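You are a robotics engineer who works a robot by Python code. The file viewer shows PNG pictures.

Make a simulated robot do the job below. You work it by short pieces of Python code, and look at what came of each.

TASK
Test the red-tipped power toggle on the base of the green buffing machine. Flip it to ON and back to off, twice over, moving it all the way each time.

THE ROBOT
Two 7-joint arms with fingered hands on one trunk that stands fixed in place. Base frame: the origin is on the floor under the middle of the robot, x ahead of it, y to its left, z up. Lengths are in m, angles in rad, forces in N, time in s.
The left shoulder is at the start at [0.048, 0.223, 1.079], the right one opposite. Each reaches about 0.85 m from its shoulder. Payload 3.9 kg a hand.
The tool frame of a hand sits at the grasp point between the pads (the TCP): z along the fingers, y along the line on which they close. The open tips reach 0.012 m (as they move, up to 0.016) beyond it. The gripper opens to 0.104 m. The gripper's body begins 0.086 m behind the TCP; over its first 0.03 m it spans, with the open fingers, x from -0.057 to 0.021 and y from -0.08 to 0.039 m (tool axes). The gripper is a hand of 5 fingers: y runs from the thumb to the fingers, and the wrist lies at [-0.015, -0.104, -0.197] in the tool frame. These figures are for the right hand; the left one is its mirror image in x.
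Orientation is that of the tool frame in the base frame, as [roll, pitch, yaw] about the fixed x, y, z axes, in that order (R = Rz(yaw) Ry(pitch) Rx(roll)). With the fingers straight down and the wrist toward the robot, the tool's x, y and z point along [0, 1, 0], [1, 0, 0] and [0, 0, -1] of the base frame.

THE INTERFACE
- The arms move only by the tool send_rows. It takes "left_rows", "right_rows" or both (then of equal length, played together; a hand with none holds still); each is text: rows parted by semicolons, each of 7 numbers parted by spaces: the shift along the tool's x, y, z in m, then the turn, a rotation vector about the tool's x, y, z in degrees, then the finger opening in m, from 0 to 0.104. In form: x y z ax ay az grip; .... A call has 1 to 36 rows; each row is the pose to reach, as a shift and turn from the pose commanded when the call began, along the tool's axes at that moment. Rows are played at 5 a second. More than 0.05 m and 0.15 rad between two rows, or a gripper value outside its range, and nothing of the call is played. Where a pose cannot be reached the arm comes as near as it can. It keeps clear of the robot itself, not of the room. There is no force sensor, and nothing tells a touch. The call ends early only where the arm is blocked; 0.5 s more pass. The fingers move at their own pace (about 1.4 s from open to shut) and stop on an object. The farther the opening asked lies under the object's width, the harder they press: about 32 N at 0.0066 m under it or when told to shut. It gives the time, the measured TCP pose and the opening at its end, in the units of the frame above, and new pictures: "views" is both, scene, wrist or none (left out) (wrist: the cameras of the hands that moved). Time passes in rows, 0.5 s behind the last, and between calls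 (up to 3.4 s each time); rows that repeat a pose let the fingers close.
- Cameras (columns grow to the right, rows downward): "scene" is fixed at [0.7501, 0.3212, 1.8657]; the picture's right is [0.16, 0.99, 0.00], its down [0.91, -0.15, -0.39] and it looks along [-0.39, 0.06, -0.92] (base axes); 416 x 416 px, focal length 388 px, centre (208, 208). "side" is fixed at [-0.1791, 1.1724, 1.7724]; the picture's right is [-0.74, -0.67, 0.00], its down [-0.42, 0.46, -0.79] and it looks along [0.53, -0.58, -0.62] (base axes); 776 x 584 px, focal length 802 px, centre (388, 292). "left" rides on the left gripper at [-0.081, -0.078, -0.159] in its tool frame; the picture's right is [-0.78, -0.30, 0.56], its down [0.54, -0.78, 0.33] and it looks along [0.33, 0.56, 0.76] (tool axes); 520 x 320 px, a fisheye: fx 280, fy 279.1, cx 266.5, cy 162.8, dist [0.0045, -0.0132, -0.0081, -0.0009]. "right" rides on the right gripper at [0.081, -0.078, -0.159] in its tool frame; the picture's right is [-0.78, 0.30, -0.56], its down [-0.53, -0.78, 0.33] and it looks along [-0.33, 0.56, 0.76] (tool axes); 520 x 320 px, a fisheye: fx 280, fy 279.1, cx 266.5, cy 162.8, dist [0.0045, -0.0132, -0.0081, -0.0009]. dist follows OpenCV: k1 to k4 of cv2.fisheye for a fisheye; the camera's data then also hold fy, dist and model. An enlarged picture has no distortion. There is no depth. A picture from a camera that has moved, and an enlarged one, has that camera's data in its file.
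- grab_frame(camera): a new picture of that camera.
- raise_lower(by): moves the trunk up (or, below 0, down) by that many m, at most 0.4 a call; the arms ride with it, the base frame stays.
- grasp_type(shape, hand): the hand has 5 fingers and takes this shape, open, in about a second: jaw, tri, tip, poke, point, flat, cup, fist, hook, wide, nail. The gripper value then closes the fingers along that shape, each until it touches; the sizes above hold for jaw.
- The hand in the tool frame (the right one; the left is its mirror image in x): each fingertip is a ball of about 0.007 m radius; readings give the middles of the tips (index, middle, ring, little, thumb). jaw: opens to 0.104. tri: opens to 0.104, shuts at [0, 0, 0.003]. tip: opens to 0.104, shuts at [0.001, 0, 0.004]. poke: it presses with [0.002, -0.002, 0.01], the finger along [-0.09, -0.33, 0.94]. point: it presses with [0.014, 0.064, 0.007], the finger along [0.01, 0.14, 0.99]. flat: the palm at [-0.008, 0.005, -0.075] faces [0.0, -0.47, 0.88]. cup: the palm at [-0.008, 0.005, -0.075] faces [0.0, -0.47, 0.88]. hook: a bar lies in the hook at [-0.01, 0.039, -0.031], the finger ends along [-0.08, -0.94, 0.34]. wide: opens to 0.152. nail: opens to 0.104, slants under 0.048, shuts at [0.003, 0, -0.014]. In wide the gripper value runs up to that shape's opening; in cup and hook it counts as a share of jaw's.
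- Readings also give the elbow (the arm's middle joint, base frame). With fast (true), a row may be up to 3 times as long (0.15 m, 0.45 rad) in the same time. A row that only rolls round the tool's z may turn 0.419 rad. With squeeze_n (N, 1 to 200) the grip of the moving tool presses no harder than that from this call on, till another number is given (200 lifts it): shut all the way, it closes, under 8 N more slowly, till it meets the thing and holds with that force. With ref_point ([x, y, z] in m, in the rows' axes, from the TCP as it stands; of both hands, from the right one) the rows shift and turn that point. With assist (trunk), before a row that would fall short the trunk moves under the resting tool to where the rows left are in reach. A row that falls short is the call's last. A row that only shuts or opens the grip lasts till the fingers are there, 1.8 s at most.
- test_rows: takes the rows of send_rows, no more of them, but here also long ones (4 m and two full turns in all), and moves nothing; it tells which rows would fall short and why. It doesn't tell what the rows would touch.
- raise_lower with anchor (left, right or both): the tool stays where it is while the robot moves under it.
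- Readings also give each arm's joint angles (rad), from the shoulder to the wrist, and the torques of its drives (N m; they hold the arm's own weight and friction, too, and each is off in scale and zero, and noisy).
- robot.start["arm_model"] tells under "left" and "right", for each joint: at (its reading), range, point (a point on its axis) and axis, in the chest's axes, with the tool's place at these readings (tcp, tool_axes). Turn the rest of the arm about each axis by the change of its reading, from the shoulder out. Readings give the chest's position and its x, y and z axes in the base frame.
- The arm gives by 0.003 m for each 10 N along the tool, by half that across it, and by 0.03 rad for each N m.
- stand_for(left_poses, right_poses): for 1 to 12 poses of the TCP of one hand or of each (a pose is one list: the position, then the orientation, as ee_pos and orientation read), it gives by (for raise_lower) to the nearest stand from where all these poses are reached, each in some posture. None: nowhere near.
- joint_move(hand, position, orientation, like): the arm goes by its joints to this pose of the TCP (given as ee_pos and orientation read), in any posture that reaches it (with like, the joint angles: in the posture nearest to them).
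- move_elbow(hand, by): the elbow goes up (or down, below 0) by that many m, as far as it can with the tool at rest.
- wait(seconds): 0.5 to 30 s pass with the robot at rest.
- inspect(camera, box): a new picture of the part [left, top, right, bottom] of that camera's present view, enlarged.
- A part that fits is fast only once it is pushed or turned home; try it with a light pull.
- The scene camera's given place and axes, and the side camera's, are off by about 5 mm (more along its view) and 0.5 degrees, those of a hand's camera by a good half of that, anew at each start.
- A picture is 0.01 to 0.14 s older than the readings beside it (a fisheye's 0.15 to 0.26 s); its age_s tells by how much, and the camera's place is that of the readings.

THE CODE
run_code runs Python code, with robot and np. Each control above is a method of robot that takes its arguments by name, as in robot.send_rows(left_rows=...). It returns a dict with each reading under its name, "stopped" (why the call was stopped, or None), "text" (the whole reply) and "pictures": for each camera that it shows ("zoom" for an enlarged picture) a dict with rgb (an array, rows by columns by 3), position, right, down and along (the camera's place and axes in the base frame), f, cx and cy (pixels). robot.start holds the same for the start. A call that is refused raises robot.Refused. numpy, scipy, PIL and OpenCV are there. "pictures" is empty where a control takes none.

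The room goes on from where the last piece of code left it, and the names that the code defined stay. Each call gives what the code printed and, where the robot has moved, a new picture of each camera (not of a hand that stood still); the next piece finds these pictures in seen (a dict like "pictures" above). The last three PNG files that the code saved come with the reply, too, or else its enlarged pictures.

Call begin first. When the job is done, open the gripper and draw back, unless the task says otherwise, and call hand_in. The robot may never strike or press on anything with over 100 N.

Request:
begin()

```text
The code runs in /workdir/runs/start0.
time_s: 0.0
left_ee_pos: [0.2017, 0.6857, 1.0448]
left_orientation: [3.139, 0.001, 1.572]
left_finger_gap: 0.1037
left_shape: jaw
left_fingertips: [[-0.0063, 0.0586, 0.0034], [0.0111, 0.0591, 0.0036], [0.0276, 0.0601, 0.0], [0.0432, 0.0574, -0.0187], [0.0006, -0.059, 0.002]]
left_joint angles: [1.276, 2.217, -1.0, 1.417, -0.937, 1.318, 2.442]
left_joint torques: [-2.24, 6.24, 6.55, -1.43, 0.48, -0.61, 0.02]
left_elbow: [-0.1147, 0.4965, 1.1665]
right_ee_pos: [0.5671, 0.0079, 1.0518]
right_orientation: [-3.14, 0.003, 1.573]
right_finger_gap: 0.1036
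right_shape: jaw
right_fingertips: [[0.0061, 0.0579, 0.0037], [-0.0113, 0.0591, 0.0044], [-0.0284, 0.059, 0.0007], [-0.0431, 0.0566, -0.0196], [0.0004, -0.0588, 0.0024]]
right_joint angles: [1.939, 0.236, -1.356, 1.461, -1.977, 1.632, -1.97]
right_joint torques: [16.16, 0.55, 8.98, -2.44, -0.87, -0.12, -0.04]
right_elbow: [0.3605, -0.2818, 1.159]
trunk travel left (down, up): [-0.2, 0.191]
chest position: [0.0084, 0.0024, 1.083]
chest axes: [[0.9913, 0.0001, -0.1314], [-0.0004, 1.0, -0.0025], [0.1314, 0.0025, 0.9913]]
at 0 s; pictures: scene, right, left, side
```

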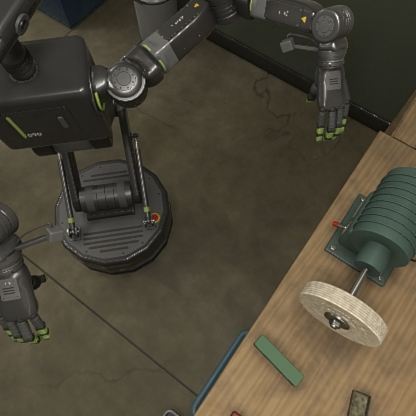

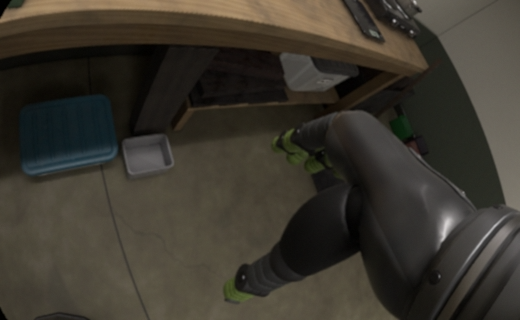

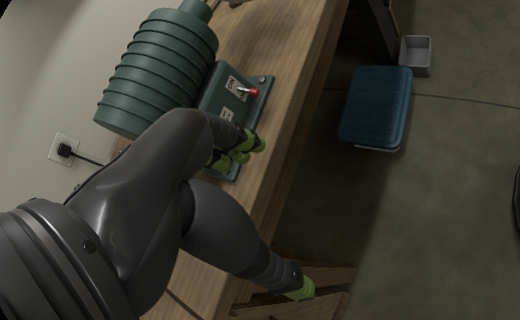

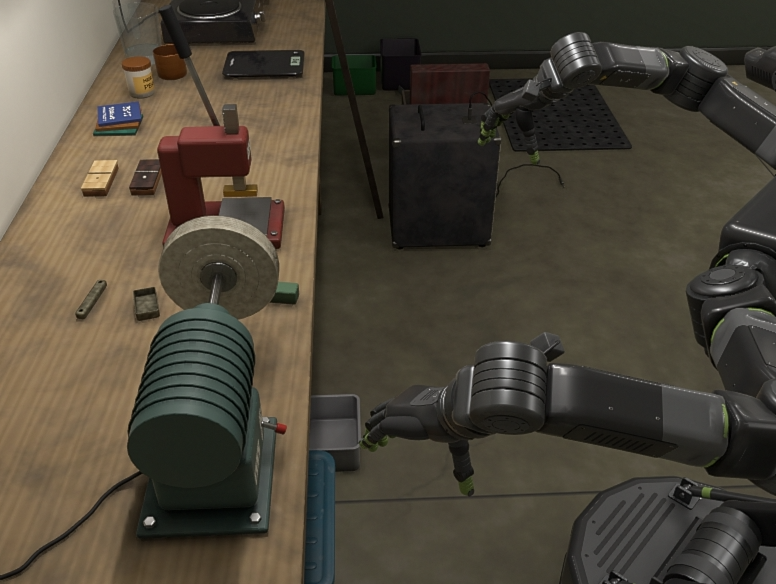

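```python
import json
from PIL import Image
print(robot.start.keys())
print(robot.start['arm_model'])
for k,p in robot.start['pictures'].items():
    print(k,{a:b for a,b in p.items() if a!='rgb'})
Z={}
Z['side']=robot.inspect(camera='side',box=[220,380,320,480])['pictures']['zoom']
Z['scene']=robot.inspect(camera='scene',box=[305,190,375,260])['pictures']['zoom']
Z['left']=robot.inspect(camera='left',box=[205,55,285,135])['pictures']['zoom']
for k,p in Z.items():
    print(k,p['rgb'].shape,{a:b for a,b in p.items() if a!='rgb'})
```

```text
dict_keys(['stopped', 'text', 'time_s', 'left_ee_pos', 'left_orientation', 'left_finger_gap', 'left_shape', 'left_fingertips', 'left_joint angles', 'left_joint torques', 'left_elbow', 'right_ee_pos', 'right_orientation', 'right_finger_gap', 'right_shape', 'right_fingertips', 'right_joint angles', 'right_joint torques', 'right_elbow', 'trunk travel left (down, up)', 'chest position', 'chest axes', 'pictures', 'arm_model'])
{'left': {'at': [1.27496, 2.21604, -1.00025, 1.41738, -0.93742, 1.31772, 2.44172], 'range': [[-1.15192, 2.96706], [-0.40143, 2.56563], [-2.56563, 2.56563], [0.03491, 2.51327], [-2.86234, 2.86234], [-2.00713, 2.00713], [-3.00197, 3.00197]], 'point': [[0.0397, 0.1509, 0.001], [0.0397, 0.2204, 0.0011], [-0.0169, 0.2988, 0.0186], [-0.1329, 0.492, 0.0656], [-0.0787, 0.5664, 0.1016], [0.0659, 0.6942, 0.1726], [0.1045, 0.6944, 0.1334]], 'axis': [[0.0003, -1.0, -0.0025], [0.2914, -0.0023, 0.9566], [0.5756, -0.7983, -0.1772], [0.1674, 0.3272, -0.93], [-0.7031, -0.6217, -0.3453], [-0.458, 0.7673, -0.4489], [-0.7027, -0.0032, 0.7114]], 'slides': [False, False, False, False, False, False, False], 'tcp': [0.1957, 0.6801, -0.0091], 'tool_axes': [[0.0003, 1.0, 0.0049], [0.9911, -0.001, 0.1331], [0.1331, 0.0048, -0.9911]]}, 'right':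 {'at': [1.93958, 0.23527, -1.35682, 1.46154, -1.97711, 1.63118, -1.97065], 'range': [[-1.15192, 2.96706], [-0.40143, 2.56563], [-2.56563, 2.56563], [0.03491, 2.51327], [-2.86234, 2.86234], [-2.00713, 2.00713], [-3.00197, 3.00197]], 'point': [[0.0398, -0.1562, 0.0002], [0.0398, -0.2257, 0.0], [0.129, -0.2487, 0.0344], [0.3397, -0.2833, 0.1204], [0.38, -0.2011, 0.1576], [0.4281, -0.0122, 0.2232], [0.4666, -0.012, 0.184]], 'axis': [[0.0003, -1.0, -0.0025], [0.3606, 0.0024, -0.9327], [0.9071, -0.2336, 0.3501], [-0.3985, -0.2088, 0.8931], [0.2336, 0.9185, 0.319], [-0.6572, 0.3909, -0.6444], [0.7012, 0.0036, -0.713]], 'slides': [False, False, False, False, False, False, False], 'tcp': [0.5574, 0.0036, 0.0414], 'tool_axes': [[-0.0012, 1.0, 0.0038], [0.9914, 0.0007, 0.1309], [0.1309, 0.004, -0.9914]]}}
scene {'position': array([0.7501, 0.3212, 1.8657]), 'right': array([0.1622, 0.9868, 0.    ]), 'down': array([ 0.9079, -0.1492, -0.3918]), 'along': array([-0.3866,  0.0636, -0.9201]), 'f': 388.0, 'cx': 208.0, 'cy': 208.0, 'age_s': 0.095}
right {'position': array([0.4877, 0.0904, 1.2098]), 'right': array([ 0.2975, -0.7748,  0.5578]), 'down': array([-0.7765, -0.5363, -0.331 ]), 'along': array([ 0.5555, -0.3346, -0.7612]), 'f': 280.0, 'cx': 266.5, 'cy': 162.8, 'fy': 279.1, 'dist': array([ 0.0045, -0.0132, -0.0081, -0.0009]), 'model': 'fisheye', 'age_s': 0.213}
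left {'position': array([0.1232, 0.604 , 1.2062]), 'right': array([-0.2955, -0.7768, -0.5561]), 'down': array([-0.7764,  0.5345, -0.3339]), 'along': array([ 0.5565,  0.3331, -0.7611]), 'f': 280.0, 'cx': 266.5, 'cy': 162.8, 'fy': 279.1, 'dist': array([ 0.0045, -0.0132, -0.0081, -0.0009]), 'model': 'fisheye', 'age_s': 0.2}
side {'position': array([-0.1791,  1.1724,  1.7724]), 'right': array([-0.7381, -0.6747,  0.    ]), 'down': array([-0.4168,  0.456 , -0.7863]), 'along': array([ 0.5305, -0.5804, -0.6178]), 'f': 802.3, 'cx': 388.0, 'cy': 292.0, 'age_s': 0.108}
side (584, 776, 3) {'position': array([-0.1791,  1.1724,  1.7724]), 'right': array([-0.7381, -0.6747,  0.    ]), 'down': array([-0.4168,  0.456 , -0.7863]), 'along': array([ 0.5305, -0.5804, -0.6178]), 'f': 4685.2, 'cx': 1077.1, 'cy': -513.9, 'age_s': 0.108}
scene (416, 416, 3) {'position': array([0.7501, 0.3212, 1.8657]), 'right': array([0.1622, 0.9868, 0.    ]), 'down': array([ 0.9079, -0.1492, -0.3918]), 'along': array([-0.3866,  0.0636, -0.9201]), 'f': 2305.8, 'cx': -576.5, 'cy': 107.0, 'age_s': 0.095}
left (520, 520, 3) {'position': array([0.1232, 0.604 , 1.2062]), 'right': array([-0.2955, -0.7768, -0.5561]), 'down': array([-0.7764,  0.5345, -0.3339]), 'along': array([ 0.5565,  0.3331, -0.7611]), 'f': 1657.7, 'cx': 397.0, 'cy': 685.8, 'age_s': 0.2}
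at 0 s; pictures: 002_zoom.png, 003_zoom.png, 004_zoom.png
```

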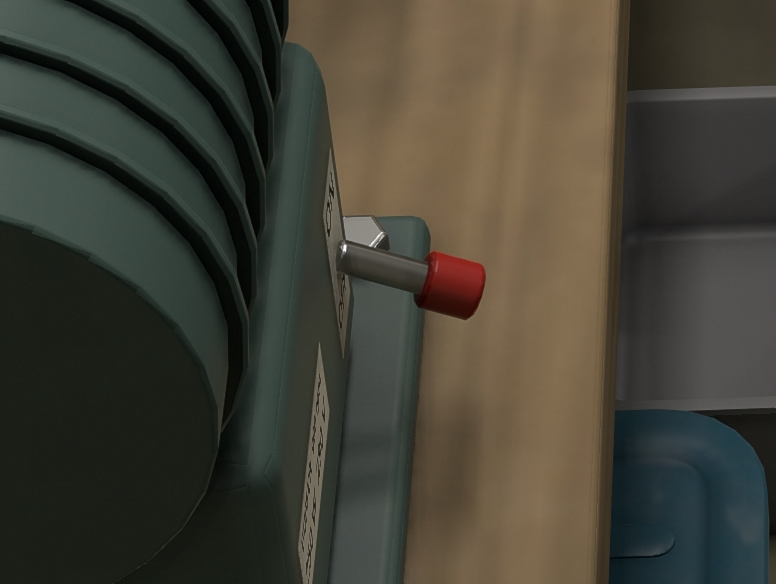

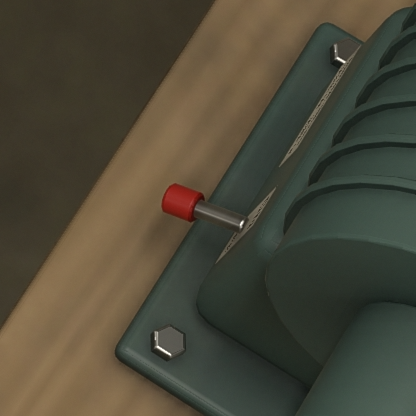

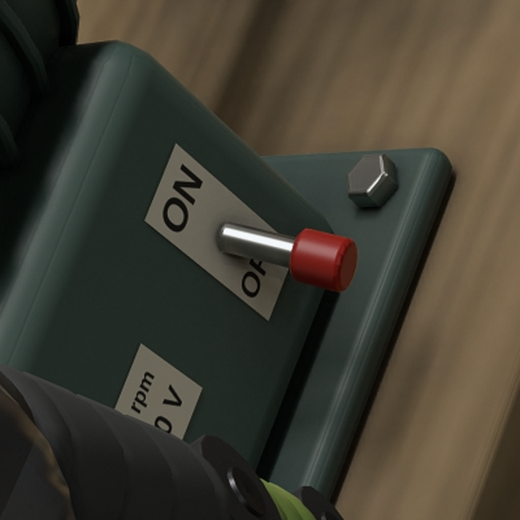

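```python
def ray(p,u,v):
    if p.get('model')=='fisheye':
        import cv2
        K=np.array([[p['f'],0,p['cx']],[0,p['fy'],p['cy']],[0,0,1.]])
        x,y=cv2.fisheye.undistortPoints(np.array([[[u,v]]],float),K,np.array(p['dist']))[0,0]
    else:
        x=(u-p['cx'])/p['f'];y=(v-p['cy'])/p['f']
    d=x*np.array(p['right'])+y*np.array(p['down'])+np.array(p['along'])
    return np.array(p['position']),d/np.linalg.norm(d)
def tri(obs):
    A=np.zeros((3,3));b=np.zeros(3);rs=[]
    for p,u,v in obs:
        o,d=ray(p,u,v);M=np.eye(3)-np.outer(d,d);A+=M;b+=M@o;rs.append((o,M))
    x=np.linalg.solve(A,b)
    return x,[round(float(np.linalg.norm(M@(x-o))),4) for o,M in rs]
def proj(p,X):
    d=np.array(X)-np.array(p['position'])
    c=np.array([d@p['right'],d@p['down'],d@p['along']])
    if p.get('model')=='fisheye':
        r=np.hypot(c[0],c[1]);th=np.arctan2(r,c[2]);k=p['dist']
        td=th*(1+k[0]*th**2+k[1]*th**4+k[2]*th**6+k[3]*th**8)
        return np.array([p['cx']+p['f']*td*c[0]/r,p['cy']+p['fy']*td*c[1]/r])
    return np.array([p['cx']+p['f']*c[0]/c[2],p['cy']+p['f']*c[1]/c[2]])
np.set_printoptions(precision=4,suppress=True)
S,C,L=Z['side'],Z['scene'],Z['left']
print('cap',tri([(S,451,286),(C,183,203),(L,323,260)]))
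print('base',tri([(S,343,256),(C,243,224),(L,222,237)]))
print('bolt',tri([(S,364,226),(C,168,340),(L,371,178)]))
print('plate corner',tri([(S,425,219),(C,118,350),(L,443,152)]))
print('lab top far',tri([(S,331,148),(L,177,144)]))
print('lab top near',tri([(S,323,213),(L,145,220)]))
print('lab bot near',tri([(S,343,358),(L,270,320)]))
print('lab bot far',tri([(C,216,263),(L,296,250)]))
```

```text
cap (array([0.4533, 0.7051, 0.924 ]), [0.0026, 0.0007, 0.0029])
base (array([0.4705, 0.7232, 0.9366]), [0.0028, 0.0, 0.0027])
bolt (array([0.5047, 0.6918, 0.8948]), [0.0011, 0.0008, 0.0013])
plate corner (array([0.5036, 0.6727, 0.8849]), [0.0024, 0.0007, 0.0028])
lab top far (array([0.4801, 0.7153, 0.9605]), [0.0025, 0.0025])
lab top near (array([0.4649, 0.7308, 0.9608]), [0.0022, 0.0022])
lab bot near (array([0.4658, 0.7306, 0.9091]), [0.0022, 0.0022])
lab bot far (array([0.4794, 0.7147, 0.9141]), [0.0011, 0.0011])
at 0 s; pictures: none, as the robot has not moved
```

```python
P0=robot.start['pictures']
def plane(p,a,b):
    o,d1=ray(p,*a);_,d2=ray(p,*b);n=np.cross(d1,d2);n/=np.linalg.norm(n);return o,n
def atz(p,u,v,z):
    o,d=ray(p,u,v);return o+d*(z-o[2])/d[2]
for z in (0.86,0.87,0.88,0.89):
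    print(z,atz(S,620,0,z),atz(S,597,584,z),atz(C,217,0,z),atz(C,0,335,z))
print(atz(P0['side'],323,20,.875),atz(P0['side'],302,580,.875))
print(atz(P0['scene'],385,132,.875),atz(P0['scene'],198,414,.875))
r=robot.grasp_type(shape='point',hand='left')
print(r['text'])
```

```text
0.86 [0.5425 0.5704 0.86  ] [0.3993 0.7124 0.86  ] [0.3343 0.7785 0.86  ] [0.4813 0.6312 0.86  ]
0.87 [0.5346 0.577  0.87  ] [0.393  0.7174 0.87  ] [0.3384 0.774  0.87  ] [0.484  0.6281 0.87  ]
0.88 [0.5267 0.5836 0.88  ] [0.3866 0.7224 0.88  ] [0.3425 0.7694 0.88  ] [0.4866 0.625  0.88  ]
0.89 [0.5187 0.5902 0.89  ] [0.3803 0.7275 0.89  ] [0.3467 0.7649 0.89  ] [0.4893 0.622  0.89  ]
[ 1.6902 -0.5659  0.875 ] [0.2795 0.829  0.875 ]
[0.174  0.9591 0.875 ] [0.8302 0.2852 0.875 ]
time_s: 1.6
left_ee_pos: [0.2019, 0.6857, 1.0446]
left_orientation: [3.139, 0.003, 1.572]
left_finger_gap: 0.0
left_shape: point
left_fingertips: [[-0.0136, 0.0652, -0.0001], [0.0088, -0.0083, -0.0526], [0.0253, -0.0093, -0.06], [0.0366, -0.0113, -0.062], [-0.0187, 0.0338, -0.0274]]
left_joint angles: [1.276, 2.215, -1.002, 1.417, -0.937, 1.318, 2.442]
left_joint torques: [-1.96, 6.47, 6.66, -1.74, 0.45, -0.59, 0.01]
left_elbow: [-0.1149, 0.4958, 1.1655]
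right_ee_pos: [0.5671, 0.0078, 1.0521]
right_orientation: [-3.14, 0.003, 1.571]
right_finger_gap: 0.1036
right_shape: jaw
right_fingertips: [[0.0061, 0.0579, 0.0037], [-0.0113, 0.0591, 0.0044], [-0.0284, 0.059, 0.0007], [-0.0431, 0.0566, -0.0196], [0.0004, -0.0588, 0.0024]]
right_joint angles: [1.941, 0.234, -1.356, 1.459, -1.977, 1.632, -1.972]
right_joint torques: [15.97, 0.19, 8.87, -2.44, -0.94, -0.08, 0.07]
right_elbow: [0.3605, -0.2818, 1.159]
trunk travel left (down, up): [-0.2, 0.191]
chest position: [0.0084, 0.0024, 1.083]
chest axes: [[0.9913, -0.0003, -0.1314], [0.0, 1.0, -0.0025], [0.1314, 0.0025, 0.9913]]
at 2 s; pictures: scene, left, side
```

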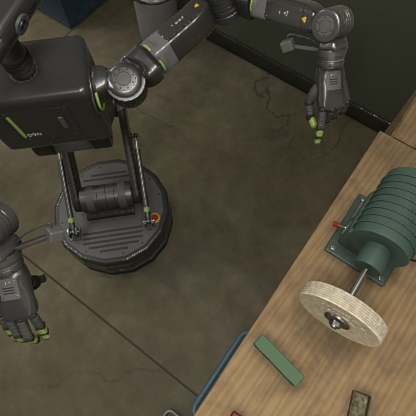

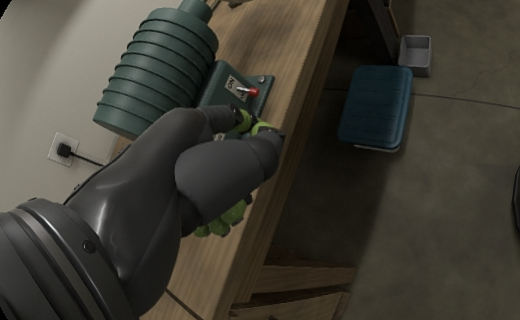

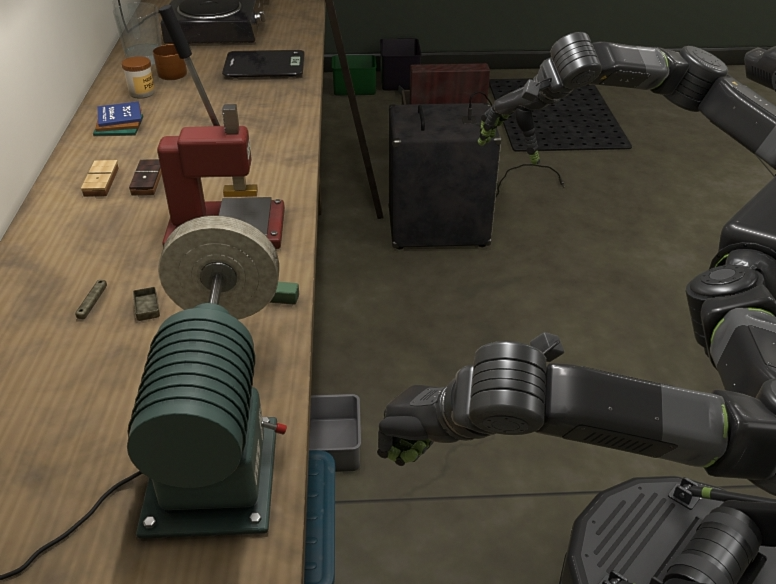

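```python
from scipy.spatial.transform import Rotation as Rot, Slerp
N=np.array([-0.7164,-0.6977,0]);T=np.array([0.6977,-0.7164,0]);U=np.array([0,0,1.])
PIV=np.array([0.4720,0.7235,0.937])
def loc(X): d=np.array(X)-PIV; return np.array([d@N,d@T,d[2]])
def wor(n,t,z): return PIV+n*N+t*T+z*U
last=r
def pose(r=None):
    r=r or last
    return np.array(r['left_ee_pos']),Rot.from_euler('xyz',r['left_orientation']).as_matrix()
TIP=np.array([-0.0136,0.0652,0.0])
def tip(r=None):
    r=r or last
    p,R=pose(r);return p+R@np.array(r['left_fingertips'][0])
def orient(az,pitch,roll):
    # roll 0: palm down ; 90: index lowest (tool x up)
    a,pp=np.radians([az,pitch])
    z=np.array([np.cos(a)*np.cos(pp),np.sin(a)*np.cos(pp),-np.sin(pp)])
    x=np.array([-np.sin(a),np.cos(a),0]);y=np.cross(z,x)
    return np.column_stack([x,y,z])@Rot.from_euler('z',roll,degrees=True).as_matrix()
def mkrows(wps,step=0.02,astep=0.1,grip=0.0):
    # wps: list of (index tip position, R)
    p0,R0=pose();tp=p0+R0@TIP;Rp=R0;rows=[]
    for tq,Rq in wps:
        ang=np.linalg.norm(Rot.from_matrix(Rp.T@Rq).as_rotvec())
        k=max(1,int(np.ceil(max(np.linalg.norm(tq-tp)/step,ang/astep))))
        sl=Slerp([0,1],Rot.from_matrix([Rp,Rq]))
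        for i in range(1,k+1):
            s=i/k;R=sl(s).as_matrix();p=tp+(tq-tp)*s-R@TIP
            rows.append(list(R0.T@(p-p0))+list(np.degrees(Rot.from_matrix(R0.T@R).as_rotvec()))+[grip])
        tp,Rp=tq,Rq
    return '; '.join(' '.join('%.5f'%v for v in w) for w in rows),len(rows)
print(loc(tip()))
for az,pt,ro in [(52,12,90),(65,12,90),(52,15,70),(40,12,90)]:
    R=orient(az,pt,ro);print(az,pt,ro,R[:,0])
    rows,k=mkrows([(wor(0.15,0,0.06),R),(wor(0.10,0,-0.03),R),(wor(0.024,0,-0.03),R),(wor(0.024,0,0.03),R)],step=0.04,astep=0.12)
    print(k,robot.test_rows(left_rows=rows)['text'])
```

```text
[ 0.1826 -0.1062  0.1079]
52 12 90 [0.128  0.1638 0.9781]
20 every row is in reach
left fingertips at the last pose, as now bent (base frame): [[0.453, 0.704, 0.968], [0.368, 0.714, 1.001], [0.364, 0.711, 1.018], [0.363, 0.712, 1.031], [0.413, 0.703, 0.969]]
65 12 90 [0.0879 0.1884 0.9781]
19 every row is in reach
left fingertips at the last pose, as now bent (base frame): [[0.453, 0.704, 0.968], [0.368, 0.694, 1.001], [0.364, 0.691, 1.018], [0.364, 0.692, 1.03], [0.414, 0.693, 0.969]]
52 15 70 [-0.1198  0.4022  0.9077]
19 every row is in reach
left fingertips at the last pose, as now bent (base frame): [[0.453, 0.704, 0.968], [0.362, 0.712, 0.978], [0.354, 0.713, 0.994], [0.35, 0.717, 1.005], [0.414, 0.699, 0.961]]
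40 12 90 [0.1593 0.1336 0.9781]
21 every row is in reach
left fingertips at the last pose, as now bent (base frame): [[0.453, 0.704, 0.968], [0.372, 0.731, 1.001], [0.367, 0.73, 1.018], [0.367, 0.731, 1.031], [0.413, 0.711, 0.969]]
at 2 s; pictures: scene, side
```

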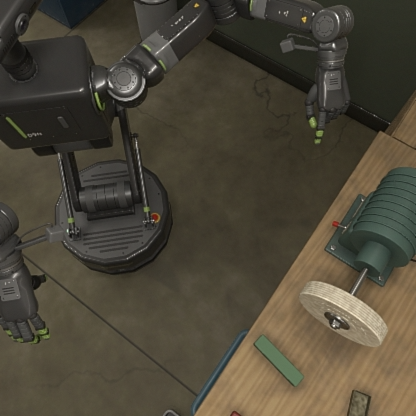

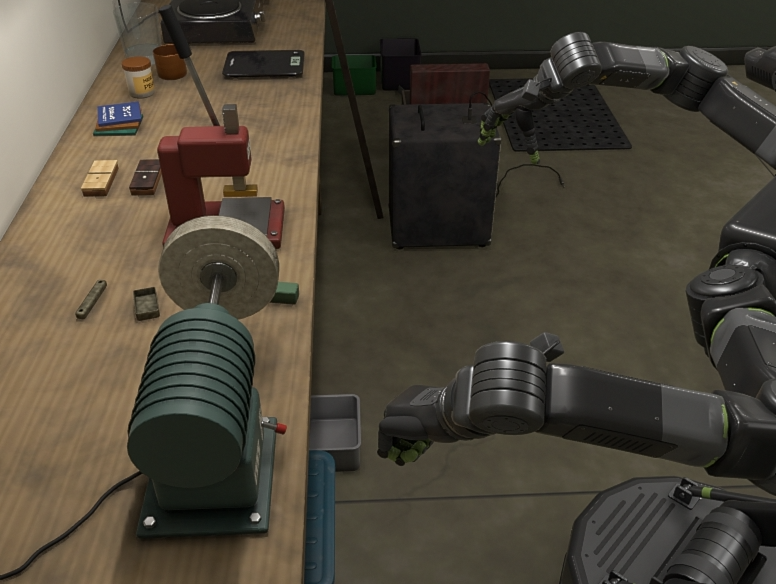

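```python
RW=orient(54,12,90)
def go(wps,step=0.02,astep=0.1,hold=0,views=None,verbose=True):
    global last
    rows,k=mkrows(wps,step,astep)
    if hold: rows+=('; '+rows.split('; ')[-1])*hold
    kw={'views':views} if views else {}
    last=robot.send_rows(left_rows=rows,**kw)
    if verbose: print('rows',k,'stopped',last['stopped'],'t',last['time_s'],'tip loc',loc(tip()),'idx',last['left_fingertips'][0],'tq',last['left_joint torques'])
    return last
go([(wor(0.13,0,0.04),RW)],astep=0.08)
print(last['text'])
```

```text
rows 19 stopped None t 6.7 tip loc [ 0.1341 -0.0053  0.041 ] idx [-0.0145, 0.0618, -0.0003] tq [-2.63, -1.23, 6.73, 0.34, 0.03, -1.16, 0.1]
time_s: 6.7
left_ee_pos: [0.3241, 0.6727, 0.9921]
left_orientation: [-3.14, -1.364, 0.941]
left_finger_gap: 0.0961
left_shape: point
left_fingertips: [[-0.0145, 0.0618, -0.0003], [0.009, -0.0071, -0.0569], [0.025, -0.0103, -0.063], [0.0369, -0.0096, -0.067], [-0.0173, 0.0309, -0.0262]]
left_joint angles: [1.744, 2.307, -1.681, 2.037, -1.82, 0.108, 1.885]
left_joint torques: [-2.63, -1.23, 6.73, 0.34, 0.03, -1.16, 0.1]
left_elbow: [-0.1552, 0.4794, 1.0669]
right_ee_pos: [0.5671, 0.0079, 1.0521]
right_orientation: [-3.14, 0.003, 1.573]
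right_finger_gap: 0.1036
right_shape: jaw
right_fingertips: [[0.0061, 0.0579, 0.0037], [-0.0113, 0.0591, 0.0044], [-0.0284, 0.059, 0.0007], [-0.0431, 0.0566, -0.0196], [0.0004, -0.0588, 0.0024]]
right_joint angles: [1.943, 0.232, -1.356, 1.459, -1.976, 1.634, -1.972]
right_joint torques: [16.08, -0.06, 8.63, -2.39, -0.92, -0.1, 0.01]
right_elbow: [0.3605, -0.2818, 1.159]
left joints allow a turn about the tool's z of: [4.538, -0.698]
trunk travel left (down, up): [-0.2, 0.191]
chest position: [0.0085, 0.002, 1.0825]
chest axes: [[0.9913, -0.0003, -0.132], [0.0, 1.0, -0.0021], [0.132, 0.0021, 0.9913]]
at 7 s; pictures: scene, left, side
```

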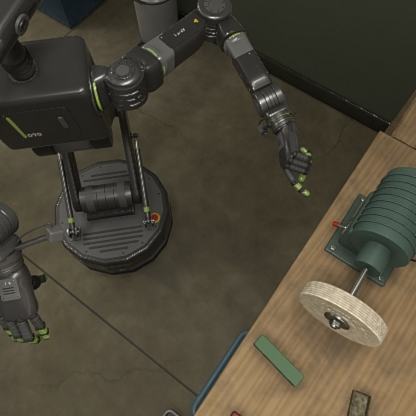

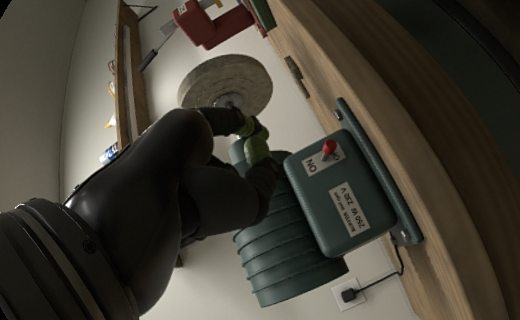

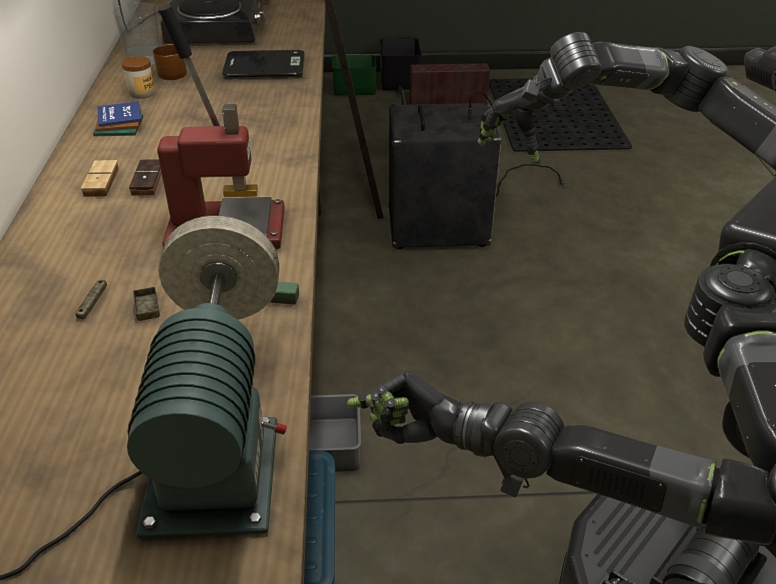

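```python
def zoom(cam,X,half):
    p=seen[cam] if cam!='left' else robot.grab_frame(camera='left')['pictures']['left']
    u,v=proj(p,X);H,W=p['rgb'].shape[:2]
    hx=half*(W/H if cam=='side' else 1)
    box=[int(round(u-hx)),int(round(v-half)),int(round(u+hx)),int(round(v+half))]
    return robot.inspect(camera=cam,box=box)['pictures']['zoom']
L1=zoom('left',wor(0.015,0,0),44)
print({a:b for a,b in L1.items() if a!='rgb'})
TIP=np.array([-0.0143,0.062,0.0])
go([(wor(0.075,0,-0.005),RW)],step=0.012,hold=1)
L2=zoom('left',wor(0.04,0,-0.005),55)
S2=zoom('side',wor(0.04,0,-0.005),48)
for p in (L2,S2): print(proj(p,tip()),proj(p,[0.4533,0.7051,0.924]),proj(p,[0.4705,0.7232,0.9366]))
print(proj(L1,[0.4533,0.7051,0.924]),proj(L1,[0.4705,0.7232,0.9366]))
```

```text
{'position': array([0.1599, 0.5773, 0.9464]), 'right': array([-0.0155,  0.4861, -0.8737]), 'down': array([-0.3725,  0.8081,  0.4563]), 'along': array([0.9279, 0.3325, 0.1686]), 'f': 1546.4, 'cx': -86.0, 'cy': 294.3, 'age_s': 0.197}
rows 7 stopped None t 8.7 tip loc [ 0.0736  0.0044 -0.0049] idx [-0.0145, 0.0618, -0.0003] tq [0.39, -2.35, 7.39, 0.87, 0.03, -1.09, 0.07]
[190.6384 178.9032] [312.225 266.815] [292.5938 333.1064]
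[533.2161 274.5884] [330.5657 316.7978] [217.2422 285.2336]
[297.6465 213.5521] [258.6183 283.8306]
at 9 s; pictures: scene, left, side, 015_zoom.png, 018_zoom.png, 019_zoom.png
```

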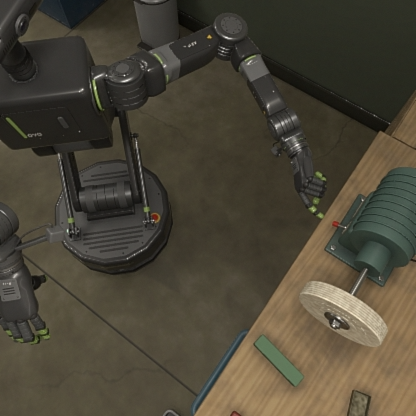

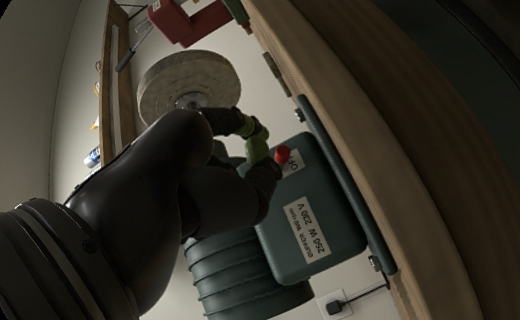

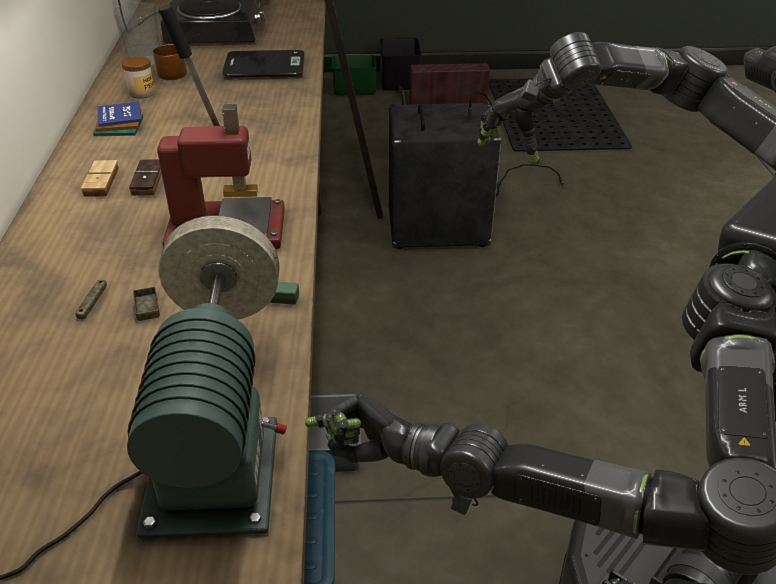

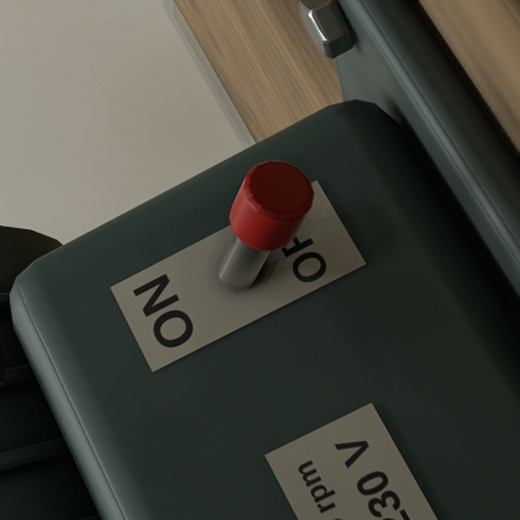

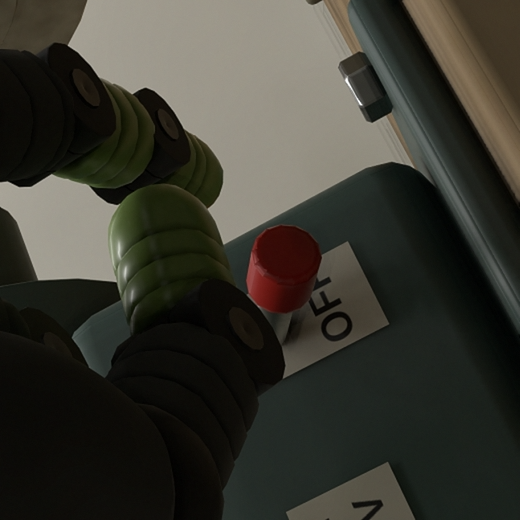

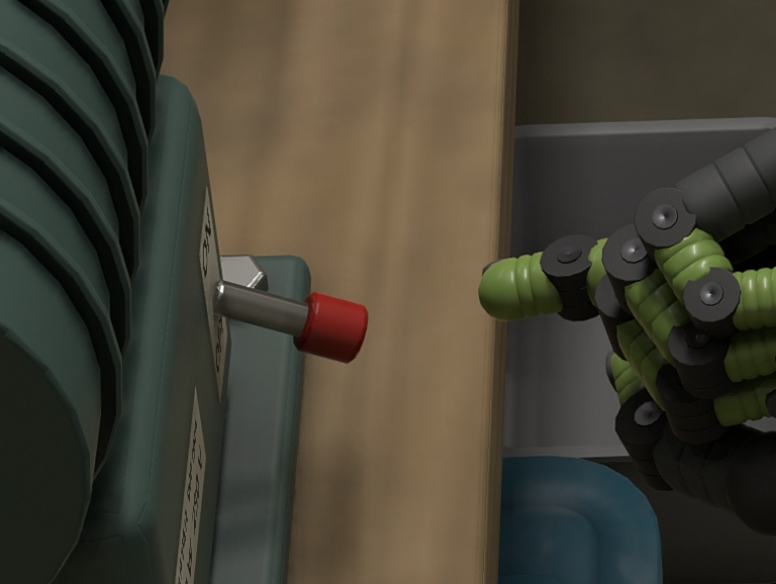

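```python
C2=zoom('scene',wor(0.04,0,-0.005),30)
print(proj(C2,tip()),proj(C2,[0.4533,0.7051,0.924]))
tip2=tip().copy();print(tip2,last['left_fingertips'])
r2=last
Image.fromarray(C2['rgb']).resize((832,832),Image.LANCZOS).save('c2.png')
```

```text
[122.5672 168.4785] [232.9244 237.7295]
[0.4224 0.669  0.9321] [[-0.0145, 0.0618, -0.0003], [0.009, -0.0071, -0.0569], [0.025, -0.0103, -0.063], [0.0369, -0.0096, -0.067], [-0.0173, 0.0309, -0.0262]]
at 9 s; pictures: c2.png
```

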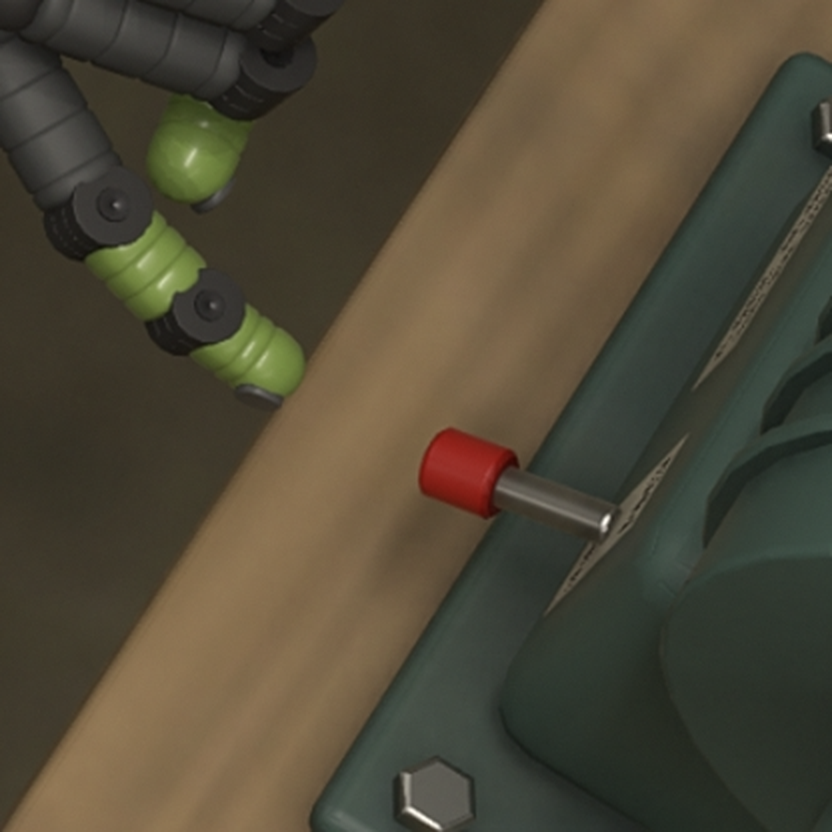

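```python
from scipy.optimize import least_squares
def adj(p,cam,x):
    # x: 6 per camera, in camera axes
    i={'side':0,'scene':1,'left':2}[cam];e=x[6*i:6*i+6]
    M=np.column_stack([p['right'],p['down'],p['along']])
    M2=M@Rot.from_rotvec(e[3:]).as_matrix()
    q={k:v for k,v in p.items() if k!='rgb'};q.update(position=np.array(p['position'])+M@e[:3],right=M2[:,0],down=M2[:,1],along=M2[:,2]);return q
names=['A','B','C','D','E','cap','base','tip2']
obs=[('A',L,'left',177,144),('B',L,'left',145,220),('C',L,'left',270,320),('E',L,'left',349,265),('cap',L,'left',323,260),
('A',L1,'left',110,288),('B',L1,'left',154,372),('C',L1,'left',367,264),('D',L1,'left',317,181),('E',L1,'left',278,188),('cap',L1,'left',271,206),
('C',L2,'left',389,324),('D',L2,'left',347,241),('E',L2,'left',286,252),('cap',L2,'left',283,269),('tip2',L2,'left',188,170),
('A',S2,'side',207,186),('B',S2,'side',199,252),('C',S2,'side',221,402),('E',S2,'side',360,334),('cap',S2,'side',333,327),('tip2',S2,'side',510,290),
('E',C2,'scene',217,230),('cap',C2,'scene',234,236.5),('tip2',C2,'scene',134,183),('B',C2,'scene',345,217),
('base',S2,'side',216,296),('base',C2,'scene',306,262),('base',L1,'left',236,274),('base',L,'left',222,237)]
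X0=np.array([[0.4801,0.7153,0.9605],[0.4649,0.7308,0.9608],[0.4658,0.7306,0.9091],[0.4794,0.7147,0.9141],[0.449,0.701,0.921],[0.4533,0.7051,0.924],[0.4705,0.7232,0.9366],tip2])
def res(x):
    X=x[18:].reshape(-1,3);o=[]
    for nm,p,cam,u,v in obs:
        q=adj(p,cam,x);d=np.linalg.norm(X[names.index(nm)]-q['position'])
        o+=list((proj(q,X[names.index(nm)])-[u,v])/p['f']*d/0.0007)
    sg=np.array([.005,.005,.01,.009,.009,.009]*2+[.003,.003,.004,.005,.005,.005])
    o+=list(x[:18]/sg)+list((X[-1]-tip2)/0.001)
    return np.array(o)
sol=least_squares(res,np.r_[np.zeros(18),X0.ravel()],loss='soft_l1',x_scale=0.001)
XC=sol.x;X=XC[18:].reshape(-1,3)
print(XC[:18].reshape(3,6))
for nm,v in zip(names,X): print(nm,v,loc(v))
for o_,e in zip(obs,res(XC)[:2*len(obs)].reshape(-1,2)): print(o_[0],o_[2],np.round(e*.7,1),end=' | ')
```

```text
[[ 0.0009 -0.0005  0.0021  0.0026  0.0043  0.0017]
 [-0.001  -0.001   0.001   0.0035 -0.0027 -0.0034]
 [ 0.0003 -0.0001 -0.0015 -0.0058  0.0009  0.0078]]
A [0.4734 0.7121 0.9653] [0.0069 0.0091 0.0283]
B [0.4586 0.7276 0.9654] [ 0.0068 -0.0123  0.0284]
C [0.4579 0.7275 0.9159] [ 0.0073 -0.0127 -0.0211]
D [0.4715 0.7117 0.9162] [ 0.0086  0.0081 -0.0208]
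E [0.4432 0.697  0.9259] [ 0.0391 -0.0012 -0.0111]
cap [0.4475 0.7015 0.9286] [ 0.0329 -0.0014 -0.0084]
base [0.4654 0.7198 0.9404] [ 0.0073 -0.0019  0.0034]
tip2 [0.4224 0.6688 0.9321] [ 0.0737  0.0046 -0.0049]
A left [-0.2  0.1] | B left [-0.2 -0. ] | C left [-0.5 -0. ] | E left [-0.2  0.1] | cap left [0.3 0.1] | A left [ 0.4 -0. ] | B left [-0.2 -0.1] | C left [-0.2  0.3] | D left [0.1 0.5] | E left [0.3 0.3] | cap left [0.1 0.4] | C left [ 0.1 -0.9] | D left [-0.1 -0.5] | E left [-0.1 -0.8] | cap left [-0.  -0.7] | tip2 left [-0.3  0.3] | A side [ 0.2 -0.4] | B side [-0.1  0.3] | C side [0.2 0.3] | E side [ 0.1 -0.3] | cap side [-0.2 -0.2] | tip2 side [-0.2  0.4] | E scene [ 0.1 -0.1] | cap scene [ 0.2 -0.2] | tip2 scene [-0.3  0.2] | B scene [-0.2  0. ] | base side [-0.  -0.1] | base scene [0.2 0.1] | base left [0.1 0.6] | base left [ 0.8 -0.2] |
at 9 s; pictures: none, as the robot has not moved
```

```python
PIV=wor(0.0073,-0.0017,0.0036)
TIP=np.array([-0.0145,0.0618,-0.0003])
CMD=list(pose())
def go(wps,step=0.02,astep=0.1,hold=0,verbose=True):
    global last,CMD
    p0,R0=CMD;tp=p0+R0@TIP;Rp=R0;rows=[]
    for tq,Rq in wps:
        ang=np.linalg.norm(Rot.from_matrix(Rp.T@Rq).as_rotvec())
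        k=max(1,int(np.ceil(max(np.linalg.norm(tq-tp)/step,ang/astep))))
        sl=Slerp([0,1],Rot.from_matrix([Rp,Rq]))
        for i in range(1,k+1):
            s=i/k;R=sl(s).as_matrix();p=tp+(tq-tp)*s-R@TIP
            rows.append(list(R0.T@(p-p0))+list(np.degrees(Rot.from_matrix(R0.T@R).as_rotvec()))+[0.0])
        tp,Rp=tq,Rq
    rows+=[rows[-1]]*hold
    last=robot.send_rows(left_rows='; '.join(' '.join('%.5f'%v for v in w) for w in rows))
    CMD=[p,R] if last['stopped'] is None else list(pose())
    if verbose: print('rows',len(rows),'stopped',last['stopped'],'t',last['time_s'],'cmd',loc(tp),'tip',loc(tip()),'idx',last['left_fingertips'][0],'tq',last['left_joint torques'])
    return last
RW=CMD[1].copy()
def W(n,t,z): return (wor(n,t,z),RW)
def look(tag='v'):
    global ZS,ZC,ZL
    ZS=zoom('side',wor(0.03,0,-0.005),48);ZC=zoom('scene',wor(0.03,0,-0.005),28);ZL=zoom('left',wor(0.025,0,-0.005),60)
    for cam,p in (('side',ZS),('scene',ZC),('left',ZL)):
        q=adj(p,cam,XC);print(cam,'tip px',np.round(proj(q,tip())),'cap end at',{a:tuple(int(v) for v in np.round(proj(q,wor(0.035*np.cos(np.radians(a)),0,0.035*np.sin(np.radians(a)))))) for a in (-25,0,20,25,30)})
go([W(0.052,0,-0.034)],step=0.008,hold=1)
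look()
```

```text
rows 5 stopped None t 9.9 cmd [ 0.052 -0.    -0.034] tip [ 0.0517 -0.0015 -0.0343] idx [-0.0145, 0.0618, -0.0003] tq [1.13, -0.71, 7.14, 0.44, 0.16, -1.06, 0.03]
side tip px [467. 401.] cap end at {-25: (375, 341), 0: (384, 296), 20: (371, 260), 25: (365, 252), 30: (357, 244)}
scene tip px [141. 216.] cap end at {-25: (204, 230), 0: (208, 210), 20: (224, 200), 25: (230, 199), 30: (236, 198)}
left tip px [338. 152.] cap end at {-25: (289, 226), 0: (223, 254), 20: (180, 283), 25: (172, 290), 30: (165, 298)}
at 10 s; pictures: scene, left, side, 023_zoom.png, 024_zoom.png, 026_zoom.png
```

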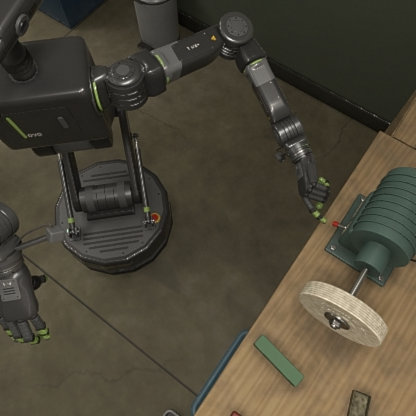

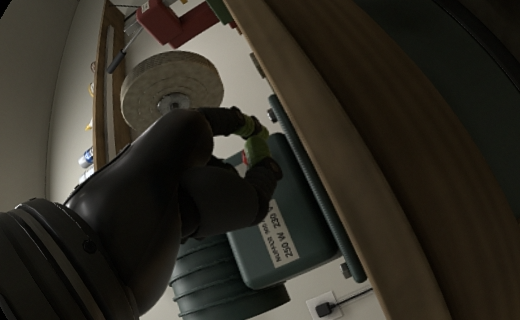

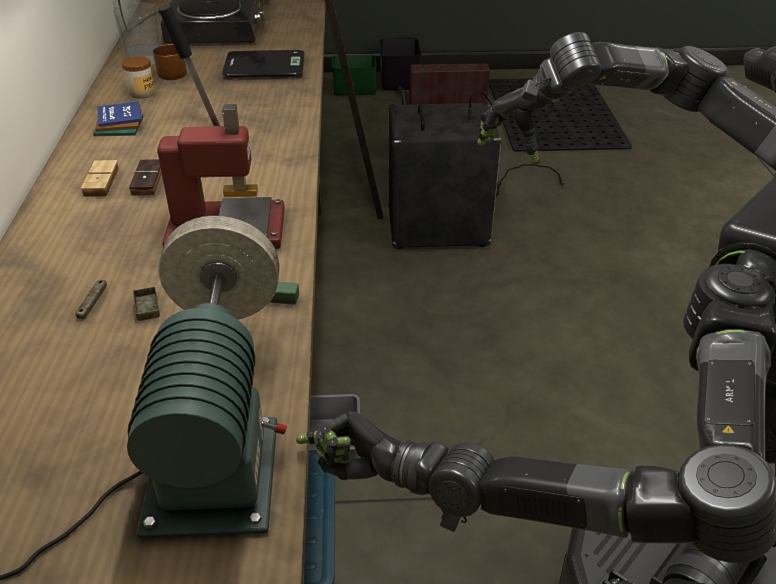

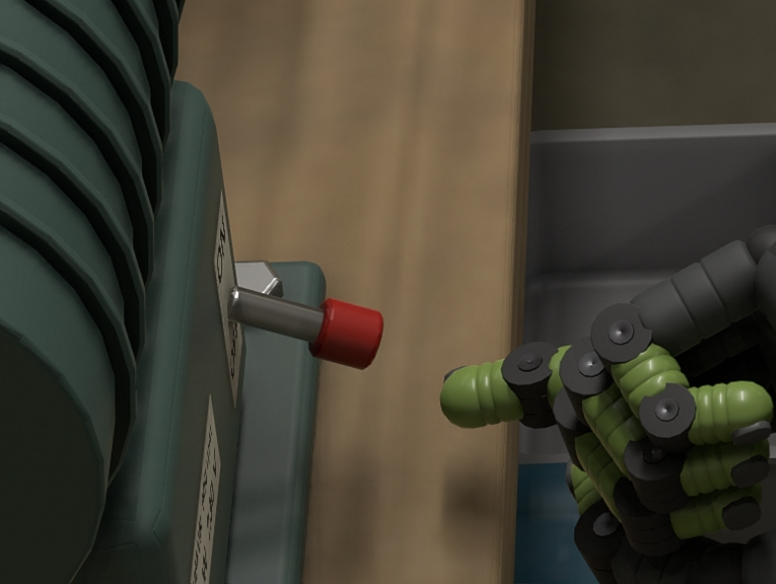

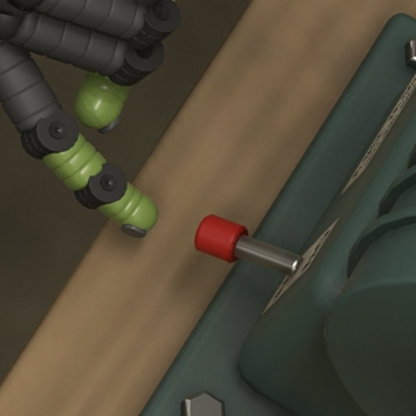

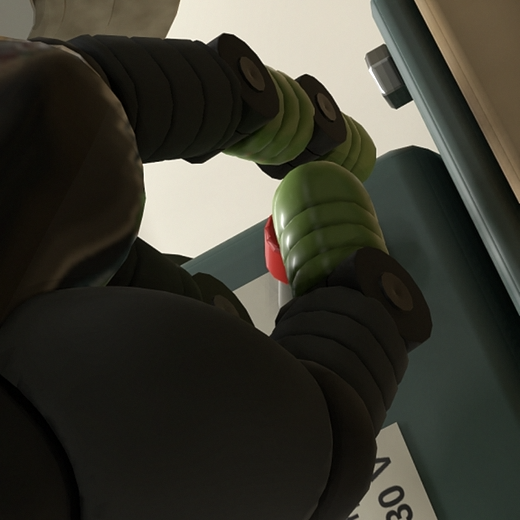

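```python
go([W(0.024,0.0005,-0.033)],step=0.005,hold=1)
look()
```

```text
rows 7 stopped None t 12.3 cmd [ 0.024   0.0005 -0.033 ] tip [ 0.0255 -0.0018 -0.0338] idx [-0.0145, 0.0618, -0.0003] tq [1.51, -0.02, 7.3, -0.52, 0.04, -1.18, 0.13]
side tip px [354. 403.] cap end at {-25: (375, 341), 0: (384, 296), 20: (371, 260), 25: (365, 252), 30: (357, 244)}
scene tip px [206. 256.] cap end at {-25: (204, 230), 0: (208, 210), 20: (224, 200), 25: (230, 199), 30: (236, 198)}
left tip px [396. 197.] cap end at {-25: (295, 225), 0: (223, 255), 20: (177, 287), 25: (168, 296), 30: (160, 304)}
at 12 s; pictures: scene, left, side, 029_zoom.png, 030_zoom.png, 032_zoom.png
```

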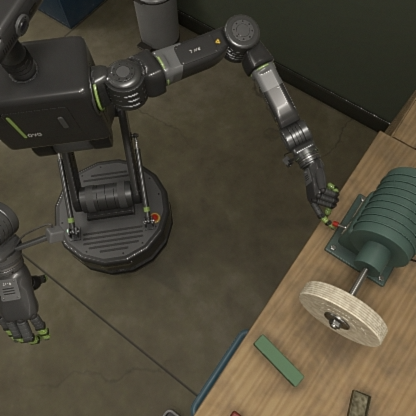

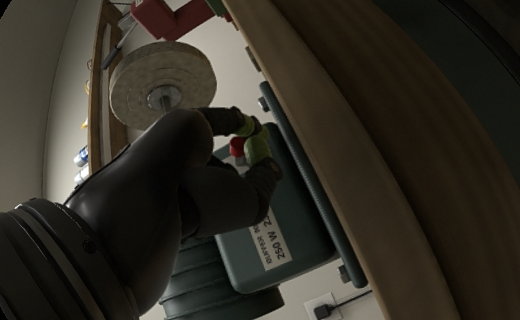

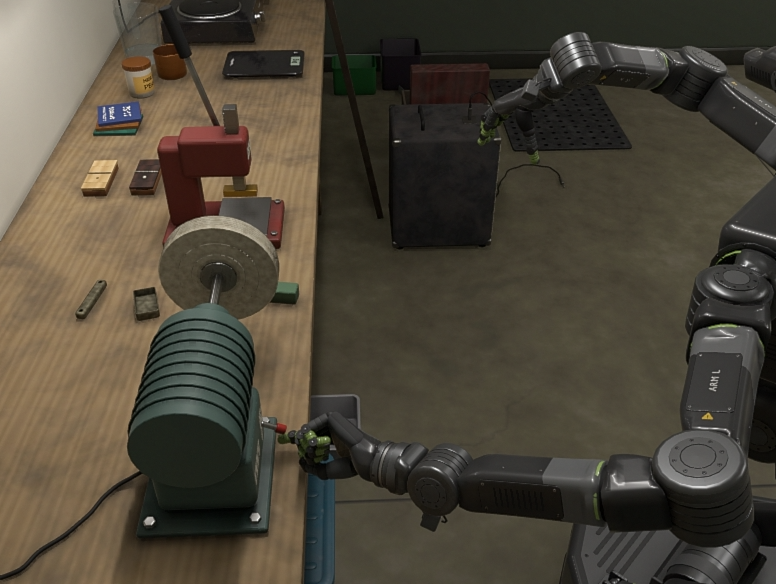

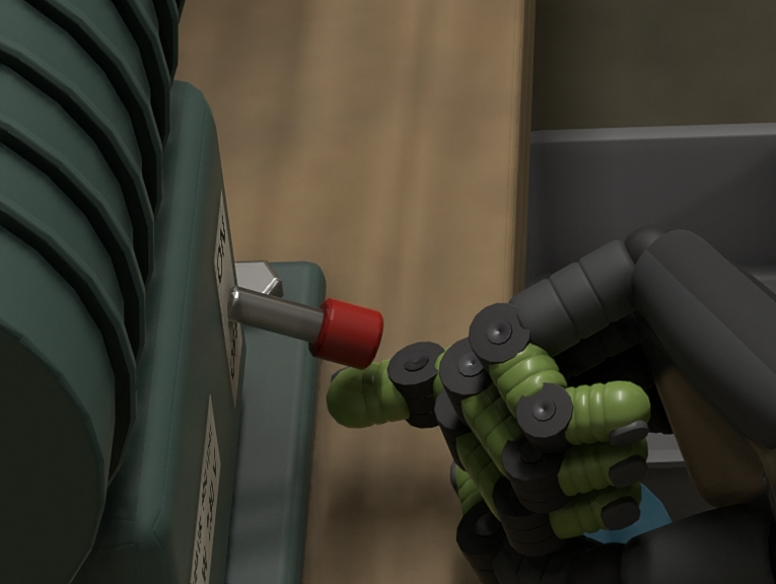

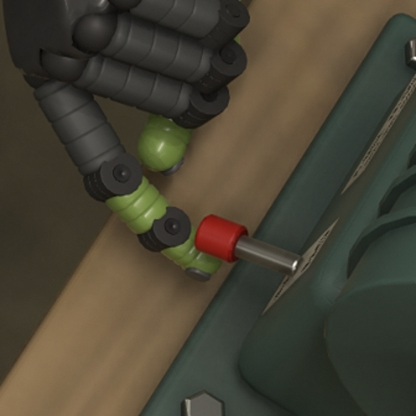

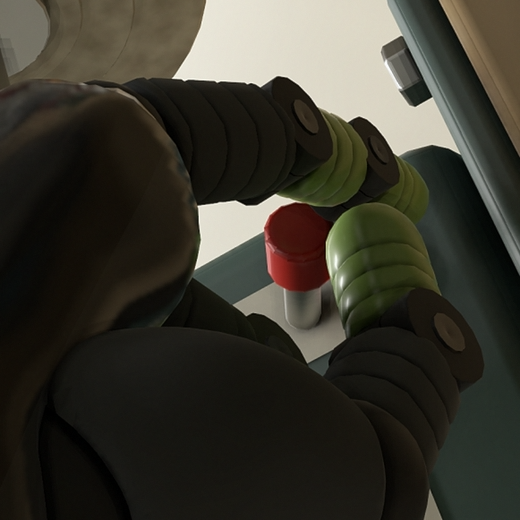

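```python
go([W(0.023,0.001,-0.022),W(0.026,0.001,-0.009)],step=0.003,hold=1)
look()
```

```text
rows 10 stopped None t 14.4 cmd [ 0.026  0.001 -0.009] tip [ 0.0268 -0.0002 -0.0116] idx [-0.0145, 0.0618, -0.0003] tq [1.04, 2.01, 7.38, -0.34, 0.04, -1.12, 0.13]
side tip px [352. 333.] cap end at {-25: (375, 341), 0: (384, 296), 20: (371, 260), 25: (365, 252), 30: (357, 244)}
scene tip px [219. 235.] cap end at {-25: (204, 230), 0: (208, 210), 20: (224, 200), 25: (230, 199), 30: (236, 198)}
left tip px [285. 242.] cap end at {-25: (290, 223), 0: (217, 254), 20: (167, 288), 25: (158, 297), 30: (149, 306)}
at 15 s; pictures: scene, left, side, 035_zoom.png, 036_zoom.png, 038_zoom.png
```

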